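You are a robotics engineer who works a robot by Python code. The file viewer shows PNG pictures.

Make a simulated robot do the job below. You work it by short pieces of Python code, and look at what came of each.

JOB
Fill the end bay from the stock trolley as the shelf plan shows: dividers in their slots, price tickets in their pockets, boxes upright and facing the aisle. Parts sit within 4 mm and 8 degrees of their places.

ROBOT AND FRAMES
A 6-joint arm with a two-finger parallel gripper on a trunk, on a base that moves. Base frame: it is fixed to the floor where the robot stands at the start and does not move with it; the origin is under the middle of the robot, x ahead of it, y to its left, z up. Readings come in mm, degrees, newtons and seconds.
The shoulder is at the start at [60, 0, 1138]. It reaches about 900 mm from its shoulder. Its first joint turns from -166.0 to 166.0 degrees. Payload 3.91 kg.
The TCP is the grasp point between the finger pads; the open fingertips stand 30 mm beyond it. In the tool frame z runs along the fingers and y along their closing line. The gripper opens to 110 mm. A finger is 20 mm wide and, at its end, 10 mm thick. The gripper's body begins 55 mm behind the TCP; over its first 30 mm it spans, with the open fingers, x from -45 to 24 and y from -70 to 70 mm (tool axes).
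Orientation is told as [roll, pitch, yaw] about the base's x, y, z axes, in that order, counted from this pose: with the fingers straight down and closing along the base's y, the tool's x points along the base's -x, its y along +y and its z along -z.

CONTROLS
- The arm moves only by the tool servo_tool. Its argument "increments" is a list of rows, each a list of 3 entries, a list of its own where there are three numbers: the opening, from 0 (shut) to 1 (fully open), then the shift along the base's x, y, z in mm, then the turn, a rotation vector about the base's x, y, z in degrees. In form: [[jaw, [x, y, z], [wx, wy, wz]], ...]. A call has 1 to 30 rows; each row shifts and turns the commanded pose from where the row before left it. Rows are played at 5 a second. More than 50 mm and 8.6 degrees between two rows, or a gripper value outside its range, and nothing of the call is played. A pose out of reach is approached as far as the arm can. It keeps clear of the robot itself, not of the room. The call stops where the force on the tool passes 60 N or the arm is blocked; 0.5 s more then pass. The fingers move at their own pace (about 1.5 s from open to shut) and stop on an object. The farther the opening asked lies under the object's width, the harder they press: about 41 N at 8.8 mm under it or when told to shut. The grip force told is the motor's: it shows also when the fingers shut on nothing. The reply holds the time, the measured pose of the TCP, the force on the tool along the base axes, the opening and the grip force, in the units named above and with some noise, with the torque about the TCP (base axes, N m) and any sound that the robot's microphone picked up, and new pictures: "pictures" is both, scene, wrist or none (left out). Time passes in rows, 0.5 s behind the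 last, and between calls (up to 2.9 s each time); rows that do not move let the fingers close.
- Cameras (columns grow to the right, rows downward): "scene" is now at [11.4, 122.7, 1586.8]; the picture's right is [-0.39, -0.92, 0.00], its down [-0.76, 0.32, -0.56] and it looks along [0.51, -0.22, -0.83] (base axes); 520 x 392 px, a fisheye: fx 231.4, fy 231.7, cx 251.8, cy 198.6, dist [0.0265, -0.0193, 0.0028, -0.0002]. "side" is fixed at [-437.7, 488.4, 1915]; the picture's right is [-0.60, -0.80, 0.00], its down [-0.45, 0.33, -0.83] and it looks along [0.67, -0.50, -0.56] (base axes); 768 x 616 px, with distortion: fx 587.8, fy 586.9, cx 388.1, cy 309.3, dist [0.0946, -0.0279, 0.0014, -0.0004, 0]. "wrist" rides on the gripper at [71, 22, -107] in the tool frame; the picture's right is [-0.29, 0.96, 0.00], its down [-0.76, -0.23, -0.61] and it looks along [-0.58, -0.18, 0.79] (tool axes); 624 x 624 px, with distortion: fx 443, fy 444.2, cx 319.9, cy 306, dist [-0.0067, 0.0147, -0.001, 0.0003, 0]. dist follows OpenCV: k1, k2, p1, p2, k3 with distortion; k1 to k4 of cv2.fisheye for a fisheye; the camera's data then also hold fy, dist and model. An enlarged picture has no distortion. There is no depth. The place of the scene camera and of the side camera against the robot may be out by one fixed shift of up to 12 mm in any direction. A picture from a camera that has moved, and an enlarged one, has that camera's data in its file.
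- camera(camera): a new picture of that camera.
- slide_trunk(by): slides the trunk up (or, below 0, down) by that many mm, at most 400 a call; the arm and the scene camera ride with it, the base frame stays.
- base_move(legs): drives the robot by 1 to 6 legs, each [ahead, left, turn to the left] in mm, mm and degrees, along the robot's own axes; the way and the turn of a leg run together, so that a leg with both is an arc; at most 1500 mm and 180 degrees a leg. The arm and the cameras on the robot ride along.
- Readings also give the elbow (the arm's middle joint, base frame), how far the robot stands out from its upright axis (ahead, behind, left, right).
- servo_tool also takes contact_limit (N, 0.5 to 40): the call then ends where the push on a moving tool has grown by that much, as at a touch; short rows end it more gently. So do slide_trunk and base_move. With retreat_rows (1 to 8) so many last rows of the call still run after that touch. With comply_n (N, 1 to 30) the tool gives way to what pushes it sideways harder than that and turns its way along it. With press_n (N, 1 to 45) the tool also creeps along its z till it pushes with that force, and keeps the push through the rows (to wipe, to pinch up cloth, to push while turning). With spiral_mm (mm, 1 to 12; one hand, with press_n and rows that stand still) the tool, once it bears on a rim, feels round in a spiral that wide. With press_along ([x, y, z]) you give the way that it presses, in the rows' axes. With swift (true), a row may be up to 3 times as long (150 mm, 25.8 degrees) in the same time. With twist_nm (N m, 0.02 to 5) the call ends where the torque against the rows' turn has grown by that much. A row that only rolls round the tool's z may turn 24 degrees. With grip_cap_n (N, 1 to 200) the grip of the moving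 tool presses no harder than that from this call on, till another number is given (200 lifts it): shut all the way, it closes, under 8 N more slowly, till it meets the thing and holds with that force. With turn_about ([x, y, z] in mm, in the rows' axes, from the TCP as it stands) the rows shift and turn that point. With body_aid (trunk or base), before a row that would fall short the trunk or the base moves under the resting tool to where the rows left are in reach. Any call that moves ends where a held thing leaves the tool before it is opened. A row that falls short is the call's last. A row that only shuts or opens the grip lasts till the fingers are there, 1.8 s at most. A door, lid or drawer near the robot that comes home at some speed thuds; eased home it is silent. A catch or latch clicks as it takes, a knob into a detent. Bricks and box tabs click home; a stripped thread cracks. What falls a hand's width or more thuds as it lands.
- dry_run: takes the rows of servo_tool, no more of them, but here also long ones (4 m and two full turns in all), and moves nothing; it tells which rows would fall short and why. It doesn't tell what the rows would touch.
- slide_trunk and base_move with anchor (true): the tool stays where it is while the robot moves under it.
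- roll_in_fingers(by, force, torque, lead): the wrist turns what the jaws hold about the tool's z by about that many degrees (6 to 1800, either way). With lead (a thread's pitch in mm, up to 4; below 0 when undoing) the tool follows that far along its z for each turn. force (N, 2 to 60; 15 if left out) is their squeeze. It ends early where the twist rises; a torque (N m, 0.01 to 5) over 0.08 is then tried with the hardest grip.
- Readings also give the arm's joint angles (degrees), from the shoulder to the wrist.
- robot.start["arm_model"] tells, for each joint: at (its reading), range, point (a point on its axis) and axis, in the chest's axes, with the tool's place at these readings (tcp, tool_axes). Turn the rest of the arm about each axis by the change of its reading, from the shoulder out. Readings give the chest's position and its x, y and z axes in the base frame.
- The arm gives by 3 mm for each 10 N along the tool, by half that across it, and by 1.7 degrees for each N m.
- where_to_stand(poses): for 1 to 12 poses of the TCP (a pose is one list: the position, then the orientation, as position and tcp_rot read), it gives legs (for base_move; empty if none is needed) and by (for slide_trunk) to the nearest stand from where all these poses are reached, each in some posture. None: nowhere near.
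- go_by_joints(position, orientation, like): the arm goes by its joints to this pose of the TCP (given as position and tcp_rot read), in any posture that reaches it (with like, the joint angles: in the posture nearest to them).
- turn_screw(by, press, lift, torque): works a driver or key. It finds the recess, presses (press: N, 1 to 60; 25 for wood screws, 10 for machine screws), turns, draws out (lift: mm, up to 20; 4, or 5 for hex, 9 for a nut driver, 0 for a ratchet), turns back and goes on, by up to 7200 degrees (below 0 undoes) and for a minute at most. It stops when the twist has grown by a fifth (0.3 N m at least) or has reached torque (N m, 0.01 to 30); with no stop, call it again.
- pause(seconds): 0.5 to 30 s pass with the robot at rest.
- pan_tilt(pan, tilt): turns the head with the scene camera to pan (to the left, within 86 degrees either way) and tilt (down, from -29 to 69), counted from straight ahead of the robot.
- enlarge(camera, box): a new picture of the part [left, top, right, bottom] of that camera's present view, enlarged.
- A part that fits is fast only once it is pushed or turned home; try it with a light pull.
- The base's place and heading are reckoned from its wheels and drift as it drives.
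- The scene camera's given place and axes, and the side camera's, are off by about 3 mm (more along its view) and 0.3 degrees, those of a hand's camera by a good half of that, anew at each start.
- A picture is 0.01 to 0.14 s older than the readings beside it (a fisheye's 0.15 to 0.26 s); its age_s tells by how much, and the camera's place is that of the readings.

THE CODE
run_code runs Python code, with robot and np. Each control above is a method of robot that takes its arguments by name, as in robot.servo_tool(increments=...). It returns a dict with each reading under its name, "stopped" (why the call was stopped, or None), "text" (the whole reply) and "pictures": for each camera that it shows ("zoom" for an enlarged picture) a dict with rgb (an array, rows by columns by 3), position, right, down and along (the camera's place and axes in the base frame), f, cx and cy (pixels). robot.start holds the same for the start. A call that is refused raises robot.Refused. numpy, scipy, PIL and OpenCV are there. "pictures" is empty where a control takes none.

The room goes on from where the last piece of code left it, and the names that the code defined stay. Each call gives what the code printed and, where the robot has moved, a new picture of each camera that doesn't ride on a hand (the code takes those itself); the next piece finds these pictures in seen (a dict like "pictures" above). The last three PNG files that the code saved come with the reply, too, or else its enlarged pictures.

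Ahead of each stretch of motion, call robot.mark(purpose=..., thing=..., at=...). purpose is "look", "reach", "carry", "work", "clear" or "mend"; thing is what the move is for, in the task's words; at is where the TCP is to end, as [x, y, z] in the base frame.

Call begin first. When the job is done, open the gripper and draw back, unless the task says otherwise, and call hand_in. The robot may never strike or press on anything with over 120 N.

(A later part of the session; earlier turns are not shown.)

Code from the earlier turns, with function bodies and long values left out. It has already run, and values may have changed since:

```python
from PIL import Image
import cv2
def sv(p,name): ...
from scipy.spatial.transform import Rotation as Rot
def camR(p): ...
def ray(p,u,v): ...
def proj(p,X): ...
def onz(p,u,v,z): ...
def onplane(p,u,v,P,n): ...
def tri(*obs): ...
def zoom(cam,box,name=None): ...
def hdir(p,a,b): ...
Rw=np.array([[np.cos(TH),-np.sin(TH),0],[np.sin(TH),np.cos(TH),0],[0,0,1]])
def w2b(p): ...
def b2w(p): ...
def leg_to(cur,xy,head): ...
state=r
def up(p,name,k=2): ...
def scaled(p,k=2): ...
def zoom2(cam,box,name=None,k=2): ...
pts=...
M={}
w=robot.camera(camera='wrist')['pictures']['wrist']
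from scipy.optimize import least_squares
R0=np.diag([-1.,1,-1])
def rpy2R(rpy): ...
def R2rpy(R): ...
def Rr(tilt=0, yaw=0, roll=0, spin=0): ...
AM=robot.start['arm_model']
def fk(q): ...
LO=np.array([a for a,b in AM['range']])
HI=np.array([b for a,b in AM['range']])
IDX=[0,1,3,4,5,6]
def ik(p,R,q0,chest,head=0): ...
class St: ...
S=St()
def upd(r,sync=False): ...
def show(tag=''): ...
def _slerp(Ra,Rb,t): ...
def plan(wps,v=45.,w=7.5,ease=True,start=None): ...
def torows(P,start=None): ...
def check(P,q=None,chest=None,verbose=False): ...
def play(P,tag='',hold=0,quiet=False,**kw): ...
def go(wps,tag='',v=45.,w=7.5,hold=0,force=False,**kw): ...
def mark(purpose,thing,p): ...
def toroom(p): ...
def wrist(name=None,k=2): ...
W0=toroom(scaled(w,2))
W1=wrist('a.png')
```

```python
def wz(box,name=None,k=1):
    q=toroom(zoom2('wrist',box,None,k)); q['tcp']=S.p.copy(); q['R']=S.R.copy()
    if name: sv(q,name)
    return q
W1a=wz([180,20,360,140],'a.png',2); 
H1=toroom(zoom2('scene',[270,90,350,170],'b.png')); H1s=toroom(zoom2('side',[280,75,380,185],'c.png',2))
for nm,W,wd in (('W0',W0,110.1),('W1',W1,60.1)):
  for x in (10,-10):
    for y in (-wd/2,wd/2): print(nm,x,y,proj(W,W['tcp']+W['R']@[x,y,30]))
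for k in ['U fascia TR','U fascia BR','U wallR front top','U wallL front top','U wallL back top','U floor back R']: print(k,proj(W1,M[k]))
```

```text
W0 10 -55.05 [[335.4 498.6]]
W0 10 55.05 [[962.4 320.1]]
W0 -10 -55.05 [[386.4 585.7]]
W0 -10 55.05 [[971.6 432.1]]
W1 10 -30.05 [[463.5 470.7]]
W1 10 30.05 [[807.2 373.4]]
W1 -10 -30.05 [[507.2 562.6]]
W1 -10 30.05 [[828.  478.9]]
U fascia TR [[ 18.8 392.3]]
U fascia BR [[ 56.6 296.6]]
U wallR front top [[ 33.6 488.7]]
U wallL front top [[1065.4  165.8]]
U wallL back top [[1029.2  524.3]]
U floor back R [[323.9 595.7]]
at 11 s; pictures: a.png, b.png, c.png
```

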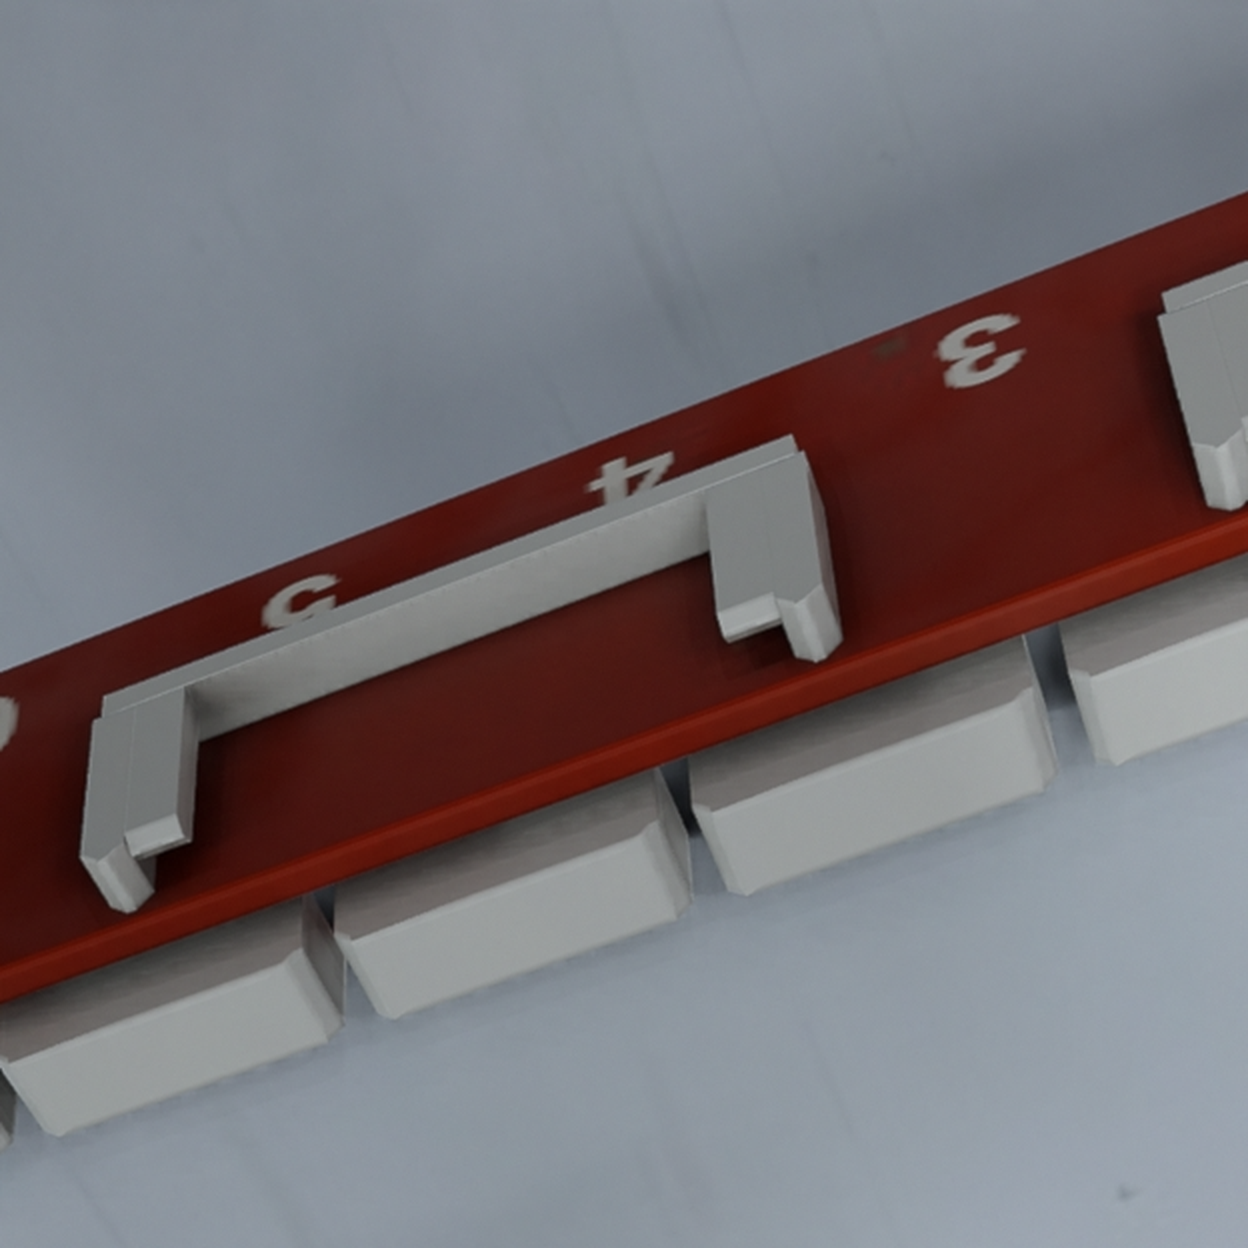

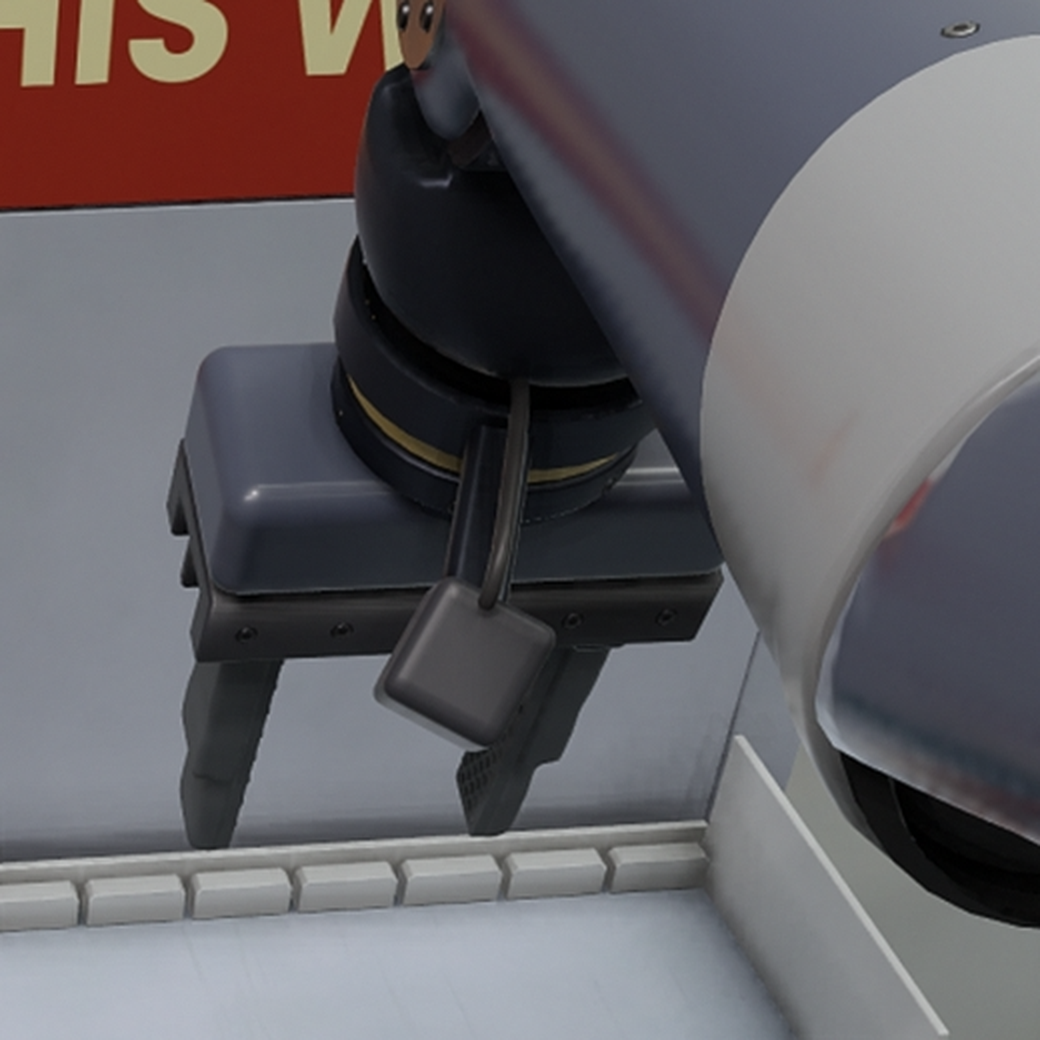

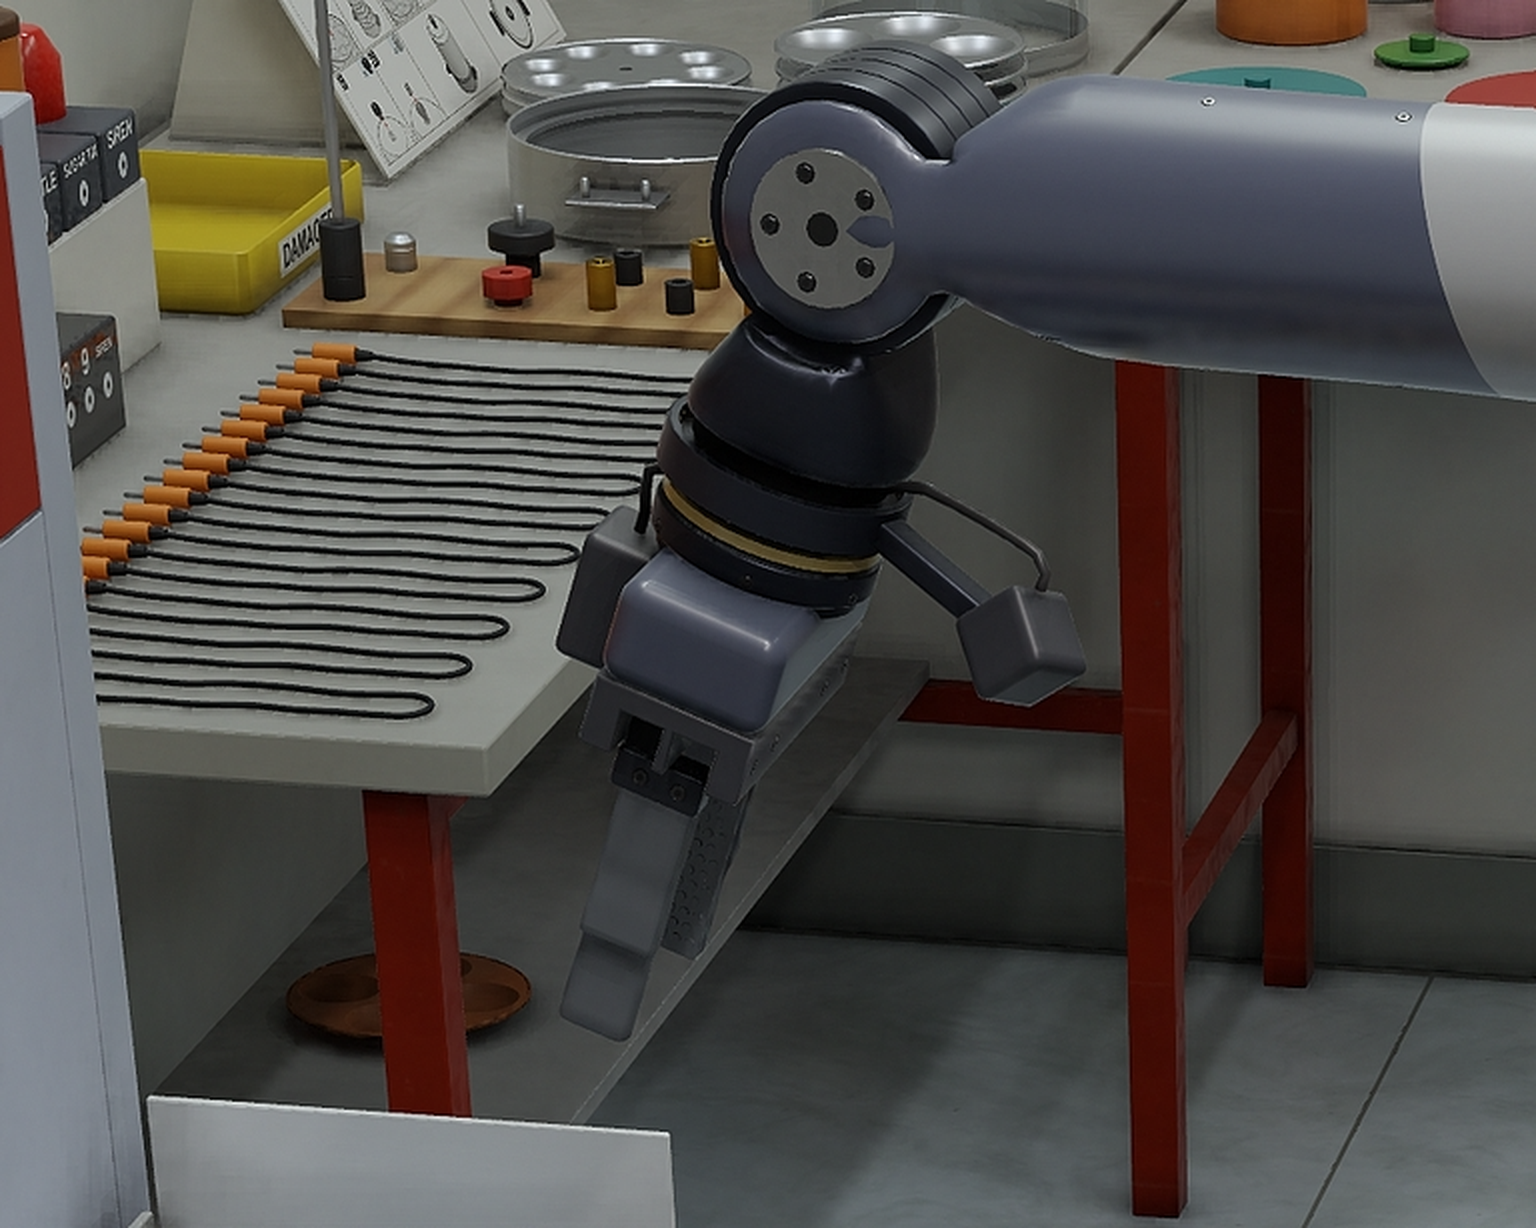

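```python
for n in ('B1','B2','B3','C1','C2','C3'): globals()[n+'r']=toroom(globals()[n])
def corr(p,c):
    q=dict(p); Rc=Rot.from_rotvec(c[3:],degrees=True).as_matrix(); q['position']=p['position']+c[:3]
    for k in ('right','down','along'): q[k]=Rc@p[k]
    return q
def corrw(p,c):
    return corr(p,np.r_[p['R']@c[:3],p['R']@c[3:]])
par0=dict(X=620,Y=-1085,Z=1060,yaw=-0.4,Wf=557,hf=3,Hf=60,tf=3,yc=-80,wy=177,xw0=4,xw1=178,hw=60,dx=-195,dz=-315,xb=192,xtb=168,
  tky=263,tkx=38,tkp=60,tkz=54,tkw=70,tkd=84)
def bayT(g): return Rot.from_euler('z',g['yaw'],degrees=True).as_matrix(),np.array([g['X'],g['Y'],g['Z']])
def model(g):
    m={}
    for s,o in (('U',np.zeros(3)),('L',np.array([g['dx'],0,g['dz']]))):
        for sd,sg in (('L',1),('R',-1)):
            m[f'{s} fascia T{sd}']=o+[0,sg*g['Wf']/2,g['hf']]; m[f'{s} fascia B{sd}']=o+[0,sg*g['Wf']/2,g['hf']-g['Hf']]
            m[f'{s} wall{sd} front top']=o+[g['xw0'],g['yc']+sg*g['wy'],g['hw']]; m[f'{s} wall{sd} back top']=o+[g['xw1'],g['yc']+sg*g['wy'],g['hw']]
            m[f'{s} floor back {sd}']=o+[g['xtb'],g['yc']+sg*(g['wy']-1.5),0]
    m['U shelf back L']=np.array([g['xb'],g['Wf']/2,0])
    for i,row in enumerate((('school','amber'),('black','green'),('spice','red'))):
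        for j,n in enumerate(row):
            for sd,k in (('TL',0),('TR',1)): m[f'{n} {sd}']=np.array([g['dx']+g['tkx']+i*g['tkp'],g['tky']-j*g['tkd']-k*g['tkw'],g['dz']+g['tkz']])
    return m
cams={'B1':(B1r,'h'),'B2':(B2r,'h'),'C1':(C1r,'h'),'C2':(C2r,'h'),'B3':(B3r,'s'),'C3':(C3r,'s'),'W1':(W1,'w'),'W0':(W0,'w')}
OBS=[]
for k,v in pts.items():
    if k.startswith('rack'): continue
    for p,u,vv in v: OBS.append((k,[n for n in ('B1','B2','B3','C1','C2','C3') if globals()[n] is p][0],u,vv))
OBS+=[('U fascia TR','W1',38,377),('U fascia BR','W1',74,286),('U wallR front top','W1',55,474),('U wallL front top','W1',1080,126),('U wallL back top','W1',1038,499),('U floor back L','W1',993,394),('U floor back R','W1',338,582)]
TIP=[('W1',[10,-30.05,30],(455,476)),('W1',[10,30.05,30],(805,374)),('W1',[-10,-30.05,30],(497,563)),('W0',[10,55.05,30],(959,331)),('W0',[-10,-55.05,30],(376,594)),('W0',[10,-55.05,30],(326,511)),('W0',[-10,55.05,30],(968,437))]
def BA(verbose=True):
    keys=list(par0); 
    def unpack(x): return dict(zip(keys,x[:len(keys)])),{'h':x[-18:-12],'s':x[-12:-6],'w':x[-6:]}
    def f(x,det=False):
        g,c=unpack(x); m=model(g); Rb,tb=bayT(g); cc={n:(corrw(p,c[t]) if t=='w' else corr(p,c[t])) for n,(p,t) in cams.items()}
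        e=[proj(cc[n],Rb@m[k]+tb)[0]-[u,v] for k,n,u,v in OBS]
        if det: return e
        e=list(np.concatenate(e)/2.)
        for n,X,uv in TIP: e+=list((proj(cc[n],cams[n][0]['tcp']+cams[n][0]['R']@X)[0]-uv)/8.)
        e+=list(c['h']/[8,8,8,.3,.3,.3])+list(c['s']/[20,20,20,.7,.7,.7])+list(c['w']/[1.5,1.5,1.5,.15,.15,.15])+[(g['tf']-3)]
        return np.array(e)
    s=least_squares(f,np.r_[list(par0.values()),np.zeros(18)],loss='soft_l1'); g,c=unpack(s.x)
    if verbose:
        print({k:round(float(v),2) for k,v in g.items()}); print({k:np.round(v,2).tolist() for k,v in c.items()})
        for o,e in zip(OBS,f(s.x,True)):
            if np.abs(e).max()>3: print(o,e)
    return g,c
G,CC=BA()
```

```text
{'X': 611.49, 'Y': -1080.75, 'Z': 1047.02, 'yaw': 1.41, 'Wf': 557.54, 'hf': 6.38, 'Hf': 58.98, 'tf': 3.0, 'yc': -79.22, 'wy': 179.44, 'xw0': 4.54, 'xw1': 181.04, 'hw': 59.47, 'dx': -199.2, 'dz': -308.88, 'xb': 196.09, 'xtb': 172.06, 'tky': 269.92, 'tkx': 38.07, 'tkp': 59.81, 'tkz': 54.99, 'tkw': 69.34, 'tkd': 83.53}
{'h': [-4.41, 5.13, -10.16, 0.14, -0.13, 0.08], 's': [-51.76, -5.36, -8.1, -0.12, 0.22, 1.65], 'w': [0.05, 1.09, 1.29, -0.03, -0.04, 0.06]}
('L fascia BL', 'C1', 130, 927) [-1.1 -4.4]
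at 11 s; pictures: none, as the robot has not moved
```

```python
Rw_old=Rw.copy(); Rb,tb=bayT(G)
org=tb+Rb@[0,G['yc'],0]; org[2]=0
def rebase(p):   # old room frame -> bay frame
    q=dict(p); q['position']=Rb.T@(p['position']-org)
    for k in ('right','down','along'): q[k]=Rb.T@p[k]
    if 'tcp' in p: q['tcp']=Rb.T@(p['tcp']-org); q['R']=Rb.T@p['R']
    return q
V={n:rebase(corrw(p,CC[t]) if t=='w' else corr(p,CC[t])) for n,(p,t) in cams.items()}
V['W1a']=rebase(corrw(W1a,CC['w'])); V['H1']=rebase(corr(H1,CC['h'])); V['H1s']=rebase(corr(H1s,CC['s']))
Rw=Rw_old@Rb; tw=Rw_old@org
def w2b(v): return Rw@np.array(v,float)
def b2w(v): return Rw.T@np.array(v,float)
def P2b(p): return Rw@np.array(p,float)+tw
def P2w(p): return Rw.T@(np.array(p,float)-tw)
def upd(r,sync=False):
    S.r=r; S.p=P2w(r['position']); S.R=Rw.T@rpy2R(r['tcp_rot']); S.q=np.array(r['joint angles']); S.F=b2w(r['contact_force']); S.T=b2w(r['ft_torque'])
    S.chest=P2w(r['chest position']); S.xyh=r['robot x, y, heading']; S.w=r['grip_width']; S.gf=r['gripper_force']
    ax=b2w(np.array(r['chest axes'])[0]); S.head=np.degrees(np.arctan2(ax[1],ax[0]))
    if sync: S.cp=S.p.copy(); S.cR=S.R.copy()
def mark(purpose,thing,p): robot.mark(purpose=purpose,thing=thing,at=P2b(p).round(1).tolist())
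def toroom(p):
    q=dict(p); q['position']=P2w(p['position'])
    for k in ('right','down','along'): q[k]=b2w(p[k])
    return q
S.cp=Rb.T@(S.cp-org); S.cR=Rb.T@S.cR; upd(S.r); show()
CW=CC['w'].copy(); CH=np.r_[Rb.T@CC['h'][:3],Rb.T@CC['h'][3:]]
def wrist(name=None,k=2):
    q=toroom(scaled(robot.camera(camera='wrist')['pictures']['wrist'],k)); q['tcp']=S.p.copy(); q['R']=S.R.copy()
    if name: sv(q,name)
    return corrw(q,CW)
def wz(box,name=None,k=2):
    q=toroom(zoom2('wrist',box,None,k)); q['tcp']=S.p.copy(); q['R']=S.R.copy()
    if name: sv(q,name)
    return corrw(q,CW)
def hz(box,name=None,k=2): return corr(toroom(zoom2('scene',box,name,k)),CH)
def T(*o):
    X,e=tri(*[(V[n] if isinstance(n,str) else n,u,v) for n,u,v in o]); return X,e
zU=G['Z']; zL=G['Z']+G['dz']
print('div1 back bottom',onz(V['B3'],271,886,zU),'front bottom',onz(V['B3'],830,938,zU))
for uv in [(870,878),(910,821),(947,768)]: print('front bottom',onz(V['B3'],*uv,zU))
for uv in [(186,711),(321,702),(456,691),(588,682)]: print('B1 front',onplane(V['B1'],*uv,[7,0,0],[1,0,0]))
print('div4 W1 back bottom',onz(V['W1'],1088,378,zU))
for a,b in [((178,202),(159,530)),((302,195),(300,522)),((425,187),(440,515)),((546,180),(578,506))]:
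    print('top',onz(V['B1'],*a,zU+62),onz(V['B1'],*b,zU+62))
for y in (225,260,295,330): print(y,onplane(V['B3'],520,728,[0,y,0],[0,1,0]),onplane(V['B3'],660,568,[0,y,0],[0,1,0]))
print('slots front (teeth top) W1')
for uv in [(897,103),(778,145),(665,187),(559,224),(454,263),(358,299),(264,333),(176,363)]: print(onz(V['W1'],*uv,zU+11))
print('slots back W1')
for uv in [(756,482),(680,501),(606,525),(535,545)]: print(onz(V['W1'],*uv,zU+11))
print('back floor B2')
for uv in [(59,401),(170,394),(277,388),(385,382),(492,376),(598,370)]: print(onz(V['B2'],*uv,zU))
```

```text
t 11.1 p [ -67.3   51.1 1274.2] dp [-0.1 -0.6 -0.8] dR [0.  0.1 0.1] F [ 0.5 -0.4 -0.2] T [-0.03, 0.01, 0.0] w 60.1 gf 0.0 q [ 4. 18. 72.  2. 71. -4.] chest [-615.    89.7 1137.1] stop None ["joints allow a turn about the tool's z of: [170.0, -160.0]"]
div1 back bottom [ 181.7  332.6 1047. ] front bottom [   6.3  332.8 1047. ]
front bottom [   6.9  294.6 1047. ]
front bottom [   6.9  257.  1047. ]
front bottom [   7.   220.8 1047. ]
B1 front [   7.   333.  1049.2]
B1 front [   7.   296.2 1049.1]
B1 front [   7.   259.1 1049.6]
B1 front [   7.   222.6 1049.5]
div4 W1 back bottom [ 179.6  222.3 1047. ]
top [ 166.1  332.6 1109. ] [  12.1  332.  1109. ]
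top [ 166.   295.8 1109. ] [  11.6  295.4 1109. ]
top [ 166.4  259.1 1109. ] [  10.6  258.9 1109. ]
top [ 166.4  222.7 1109. ] [  10.6  222.7 1109. ]
225 [ 144.9  225.  1050.1] [  91.6  225.  1109.5]
260 [ 128.6  260.  1068.8] [  76.4  260.  1127. ]
295 [ 112.3  295.  1087.6] [  61.3  295.  1144.4]
330 [  95.9  330.  1106.3] [  46.1  330.  1161.8]
slots front (teeth top) W1
[   8.7  139.4 1058. ]
[   8.5   99.5 1058. ]
[   9.1   59.2 1058. ]
[   8.8   19.8 1058. ]
[   9.5  -21.8 1058. ]
[  10.2  -61.9 1058. ]
[  10.5 -102.8 1058. ]
[  10.1 -142.5 1058. ]
slots back W1
[ 174.    59.7 1058. ]
[ 172.2   20.6 1058. ]
[ 174.6  -20.  1058. ]
[ 174.7  -59.7 1058. ]
back floor B2
[ 173.5   59.4 1047. ]
[ 173.5   18.7 1047. ]
[ 173.2  -20.6 1047. ]
[ 172.7  -60.5 1047. ]
[ 172.3 -100.2 1047. ]
[ 172.  -139.8 1047. ]
at 11 s; pictures: none, as the robot has not moved
```

```python
R20=Rr(20); ax=R20[:,2]
gd=np.array([93.7,222.5,1100])
mark('reach','divider',gd)
go([dict(p=gd-ax*110,R=R20,jaw=24,b=40),dict(p=gd-ax*60,jaw=18,v=25)],'pre',hold=1)
W2=wrist('a.png')
def draw(p,segs,name,col=(255,0,255),pts=()):
    im=np.ascontiguousarray(np.array(p['rgb']).astype(np.uint8))
    for a,b in segs:
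        X=np.linspace(np.array(a,float),np.array(b,float),12)
        if ((X-p['position'])@p['along']).min()<10: continue
        uv=proj(p,X)
        if np.abs(uv).max()<20000: cv2.polylines(im,[np.round(uv*8).astype(np.int32)],False,col,1,cv2.LINE_AA,3)
    for X in pts:
        uv=proj(p,X)[0]; cv2.circle(im,(int(uv[0]*8),int(uv[1]*8)),24,col,1,cv2.LINE_AA,3)
    Image.fromarray(im).save(name)
def rectY(y,x0,x1,z0,z1): return [([x0,y,z0],[x1,y,z0]),([x1,y,z0],[x1,y,z1]),([x1,y,z1],[x0,y,z1]),([x0,y,z1],[x0,y,z0])]
segs=[]
for y in (222.5,259,295.6,332.4): segs+=rectY(y,6.5,181,zU,zU+62)
segs+=rectY(179.5,4.5,181,zU,zU+59.5)
draw(W2,segs,'a.png',pts=[S.p+S.R@[10,s*S.w/2,30] for s in (1,-1)])
```

```text
pre t 14.1 p [  72.8  223.2 1159.4] dp [-0.3  0.7  3. ] dR [-0.1  0.1 -0. ] F [ 0.  -0.3 -0.7] T [0.01, 0.03, -0.01] w 18.0 gf 0.0 q [-15.  46.  49.  -5.  66.  15.] chest [-614.3   88.8 1137.5] stop None ["joints allow a turn about the tool's z of: [150.0, -180.0]"]
at 14 s; pictures: scene, side, a.png
```

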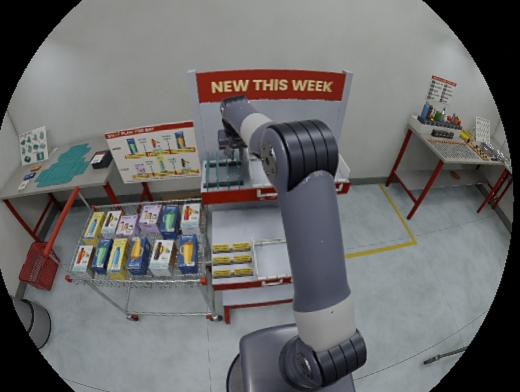

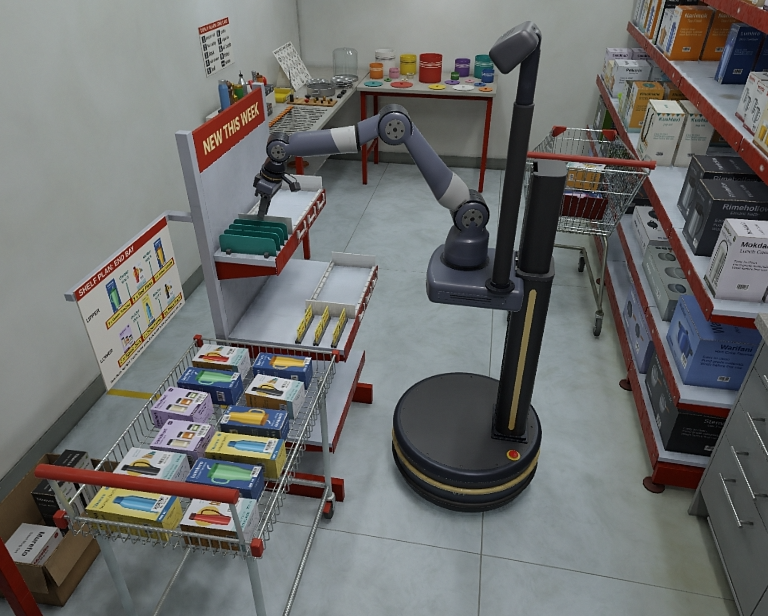

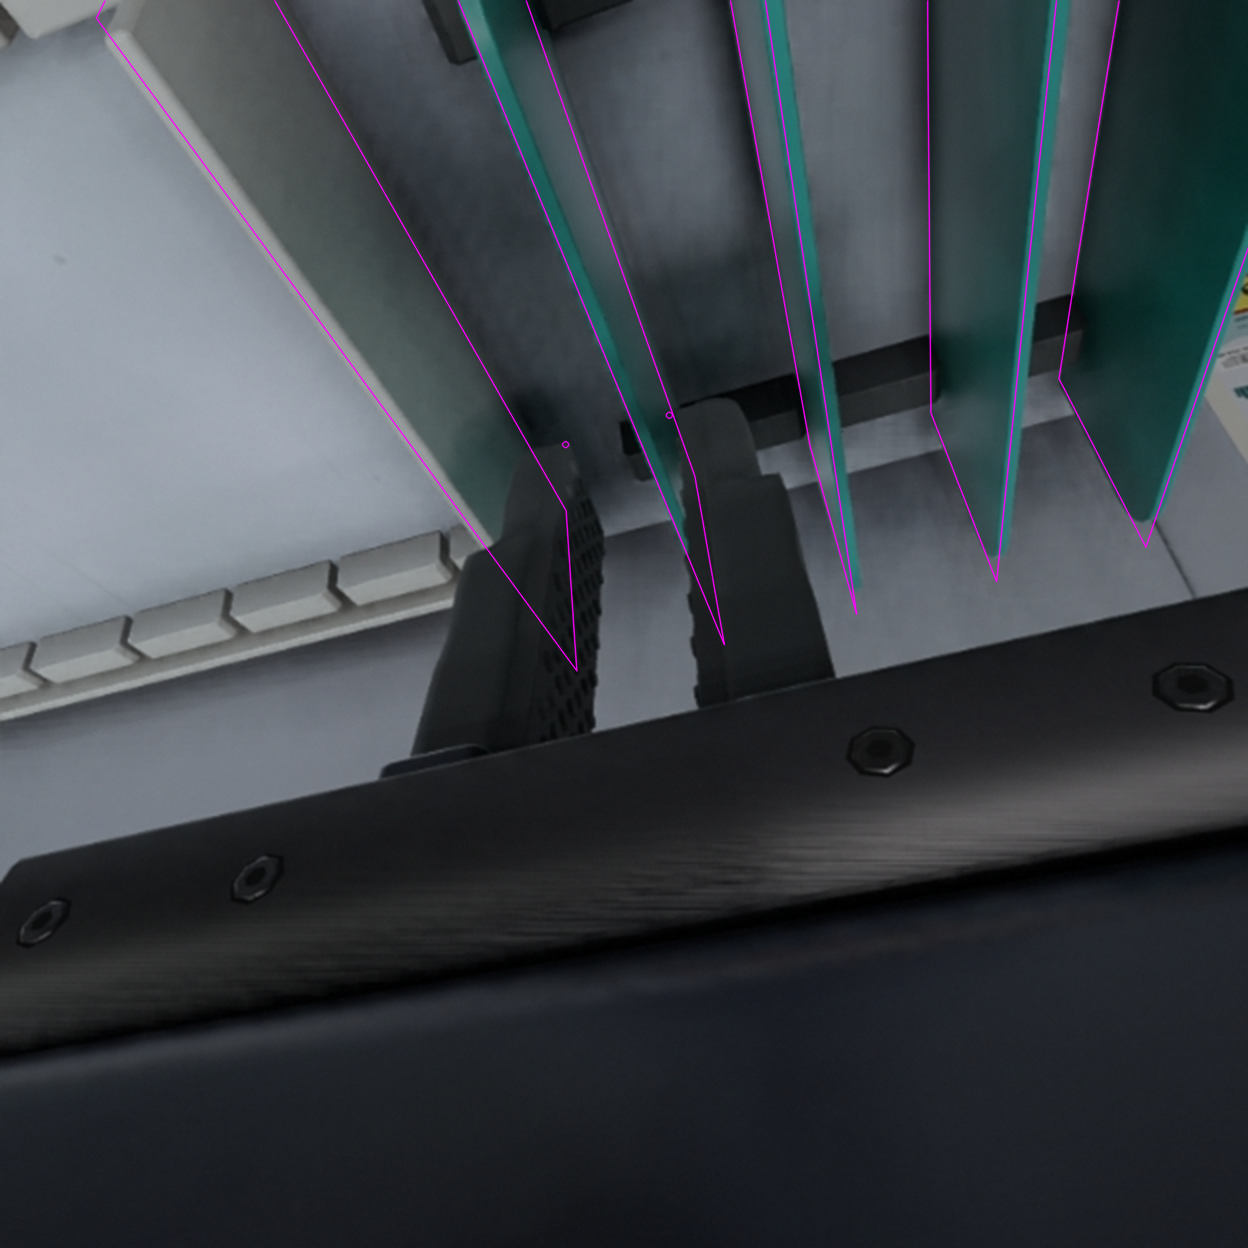

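```python
go([dict(p=gd,v=22)],'down',contact_limit=None) if False else go([dict(p=gd,v=22)],'down')
def grip(mm,tag='grip',n=1,**kw):
    r=robot.servo_tool(increments=[[mm/110.,[0,0,0],[0,0,0]]]*n,**kw); upd(r); S.jaw=mm/110.; show(tag); return r
W3=wrist(); draw(W3,segs,'a.png')
if np.linalg.norm(S.F)<5: grip(0)
W3b=wrist('b.png')
```

```text
down t 15.3 p [  92.9  221.2 1100.3] dp [-0.8 -1.3  0.3] dR [-0.1  0.2 -0. ] F [-0.4  0.1 -0.2] T [0.02, 0.01, 0.02] w 18.0 gf 0.0 q [-14.  52.  49.  -5.  60.  15.] chest [-614.    88.8 1137.5] stop None ["joints allow a turn about the tool's z of: [150.0, -180.0]"]
grip t 16.1 p [  93.   223.1 1101.4] dp [-0.7  0.6  1.4] dR [ 0.   0.2 -0. ] F [-0.1  2.1  0. ] T [0.07, -0.04, -0.01] w 2.1 gf 41.0 q [-14.  52.  49.  -5.  60.  15.] chest [-614.1   89.1 1137.5] stop None ['mean force: [-0.58, 0.51, -0.02]', "joints allow a turn about the tool's z of: [150.0, -180.0]"]
at 16 s; pictures: scene, side, a.png, b.png
```

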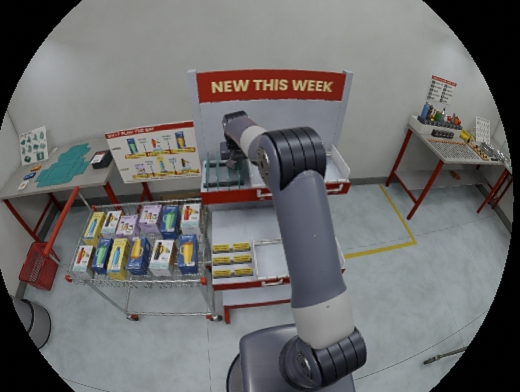

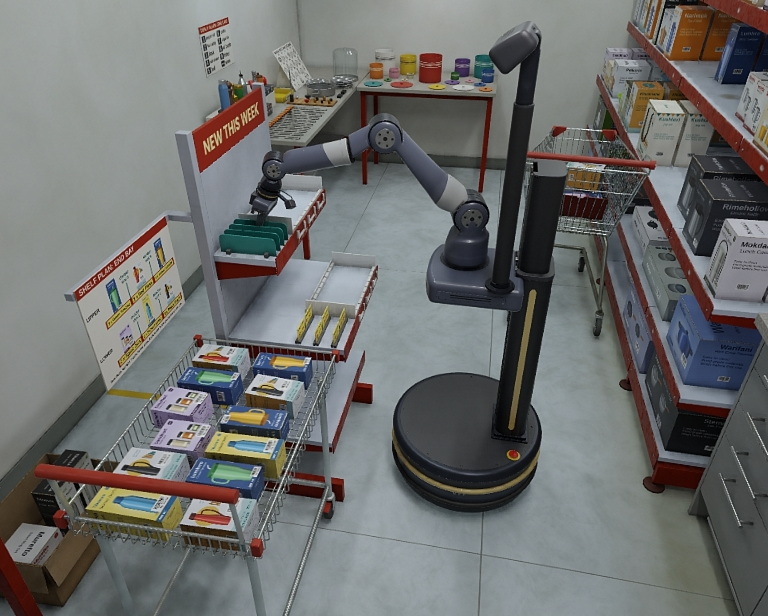

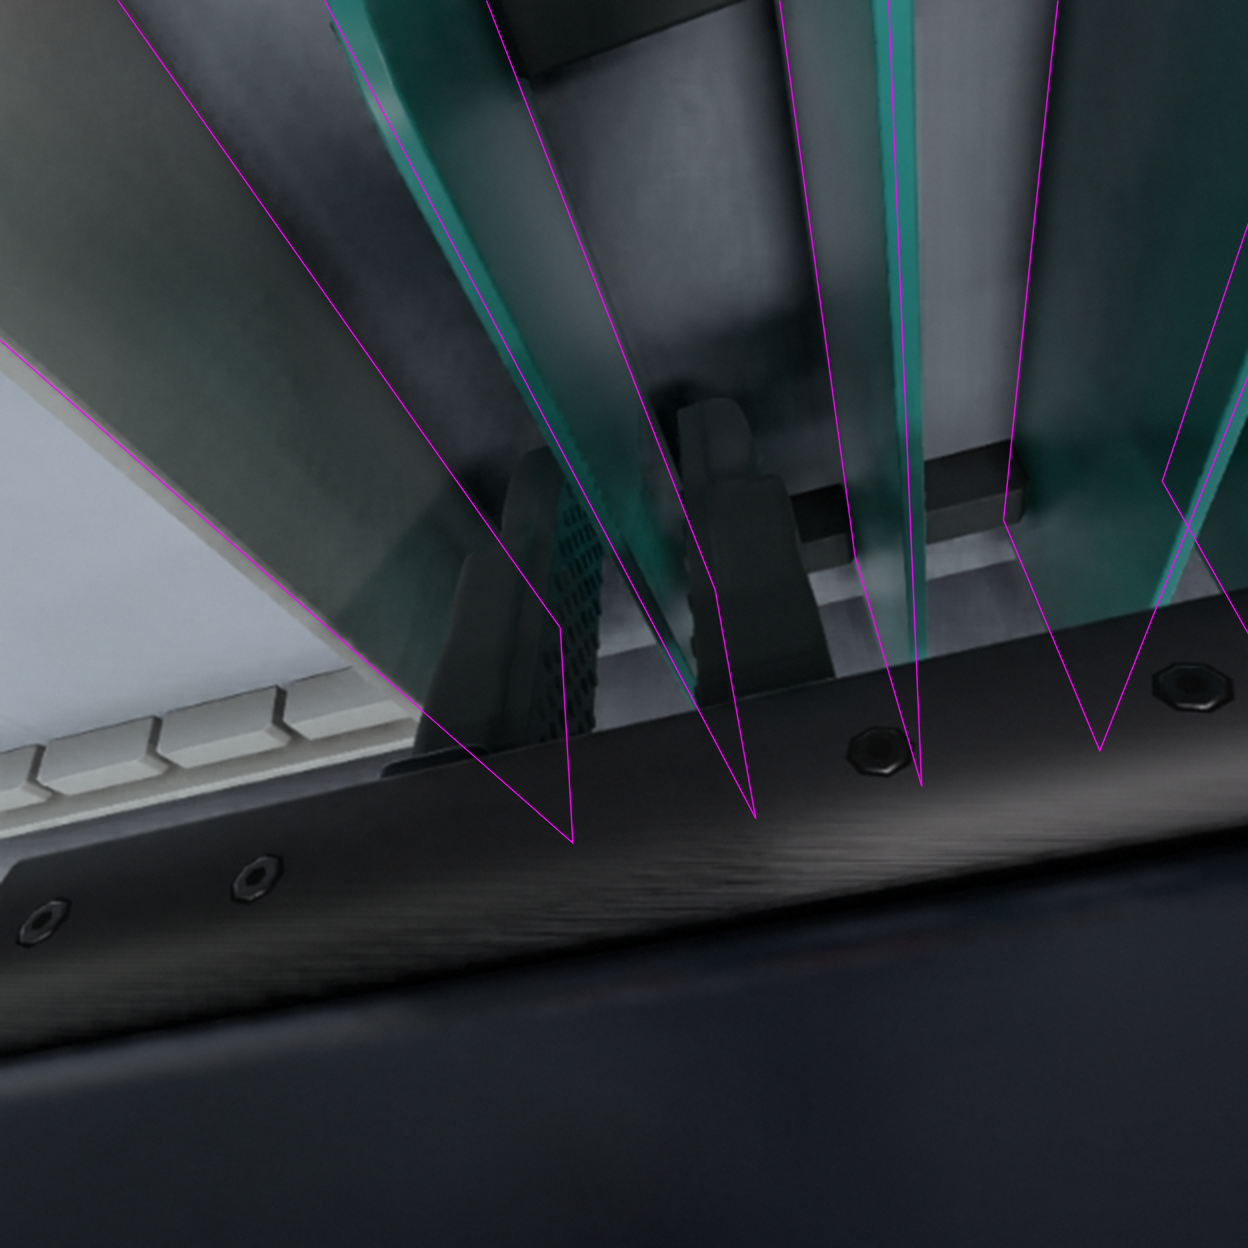

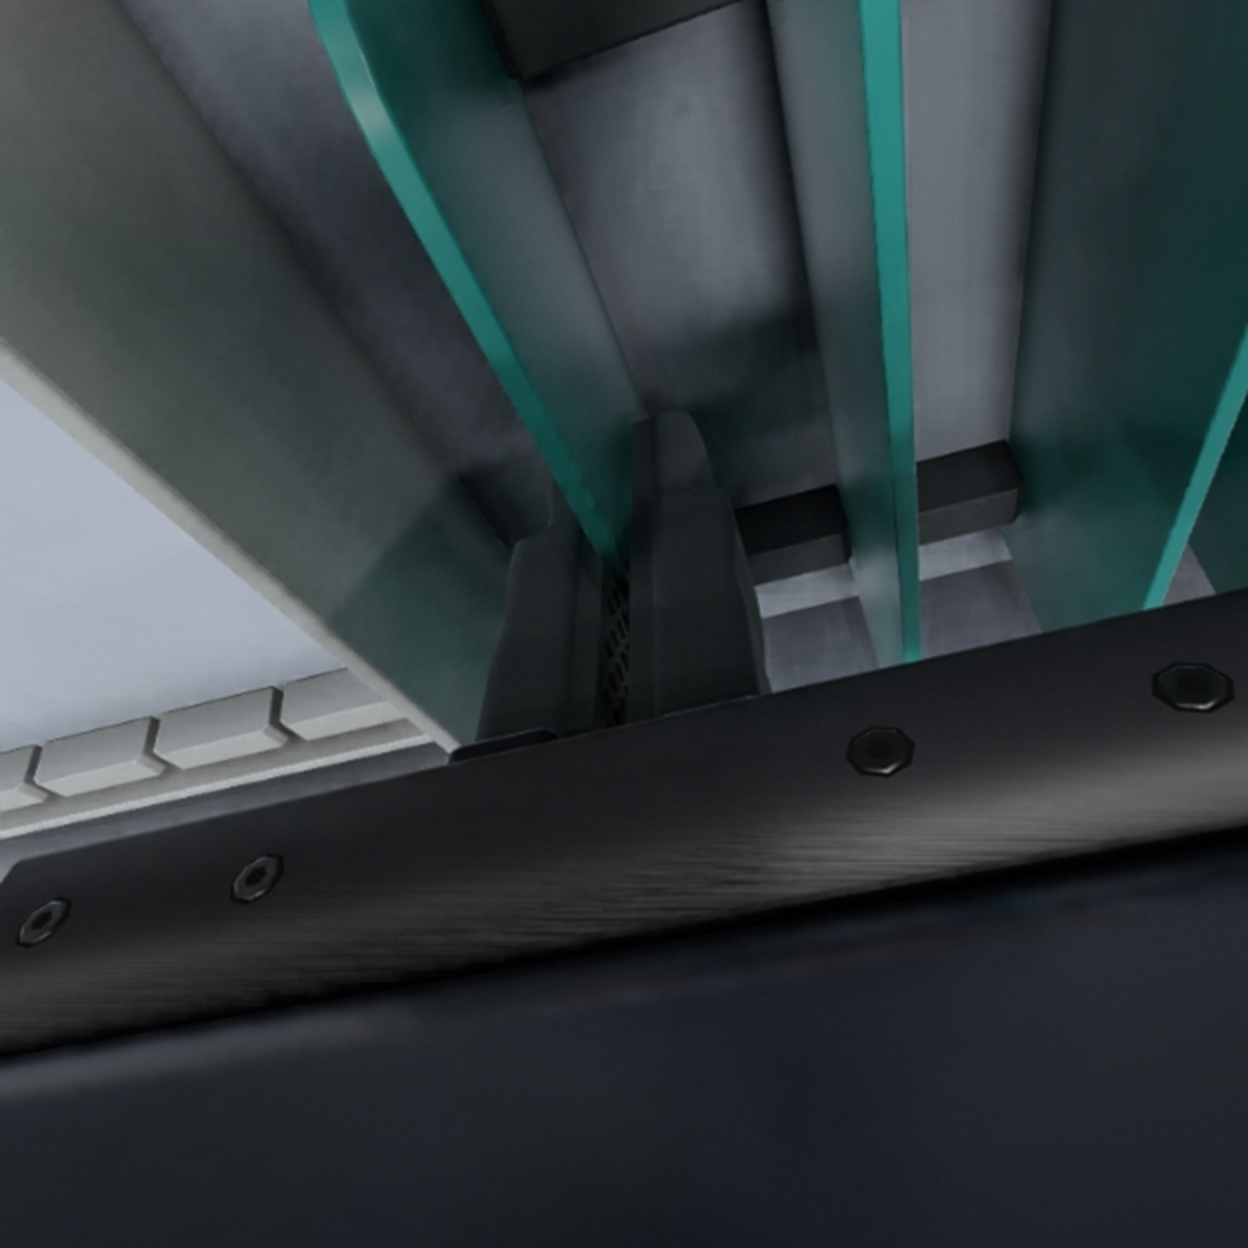

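```python
gp=S.p.copy()
tp=np.array([93.7,-60,1100])
mark('carry','divider to upper slot 6',tp)
go([dict(p=gd+[0,0,25],v=18,b=5),dict(p=gd+[0,0,92],b=22,v=35),dict(p=[93.7,-60,1192],b=45),dict(p=tp+[0,0,27],v=25)],'hover',hold=2)
W4=wrist()
def slotsegs(y,x0,z):
    s=[]
    for d in (-1.5,1.5): s+=[([x0+4,y+d,z],[x0+184,y+d,z]),([x0+4,y+d,z+13],[x0+184,y+d,z+13])]
    return s
draw(W4,slotsegs(-60,0,zU),'a.png')
s1=corr(toroom(zoom2('side',[240,165,335,245],'b.png',2)),np.zeros(6))
```

```text
hover t 20.0 p [  94.5  -60.5 1128.5] dp [ 0.8 -0.5  1.5] dR [-0.1  0.2 -0. ] F [ 0.8 -0.2  0.2] T [0.01, 0.01, 0.0] w 2.1 gf 40.6 q [ 13.  52.  45.   5.  65. -16.] chest [-613.3   88.2 1138. ] stop None ['mean force: [-0.08, 0.11, -0.26]', "joints allow a turn about the tool's z of: [180.0, -150.0]"]
at 20 s; pictures: scene, side, a.png, b.png
```

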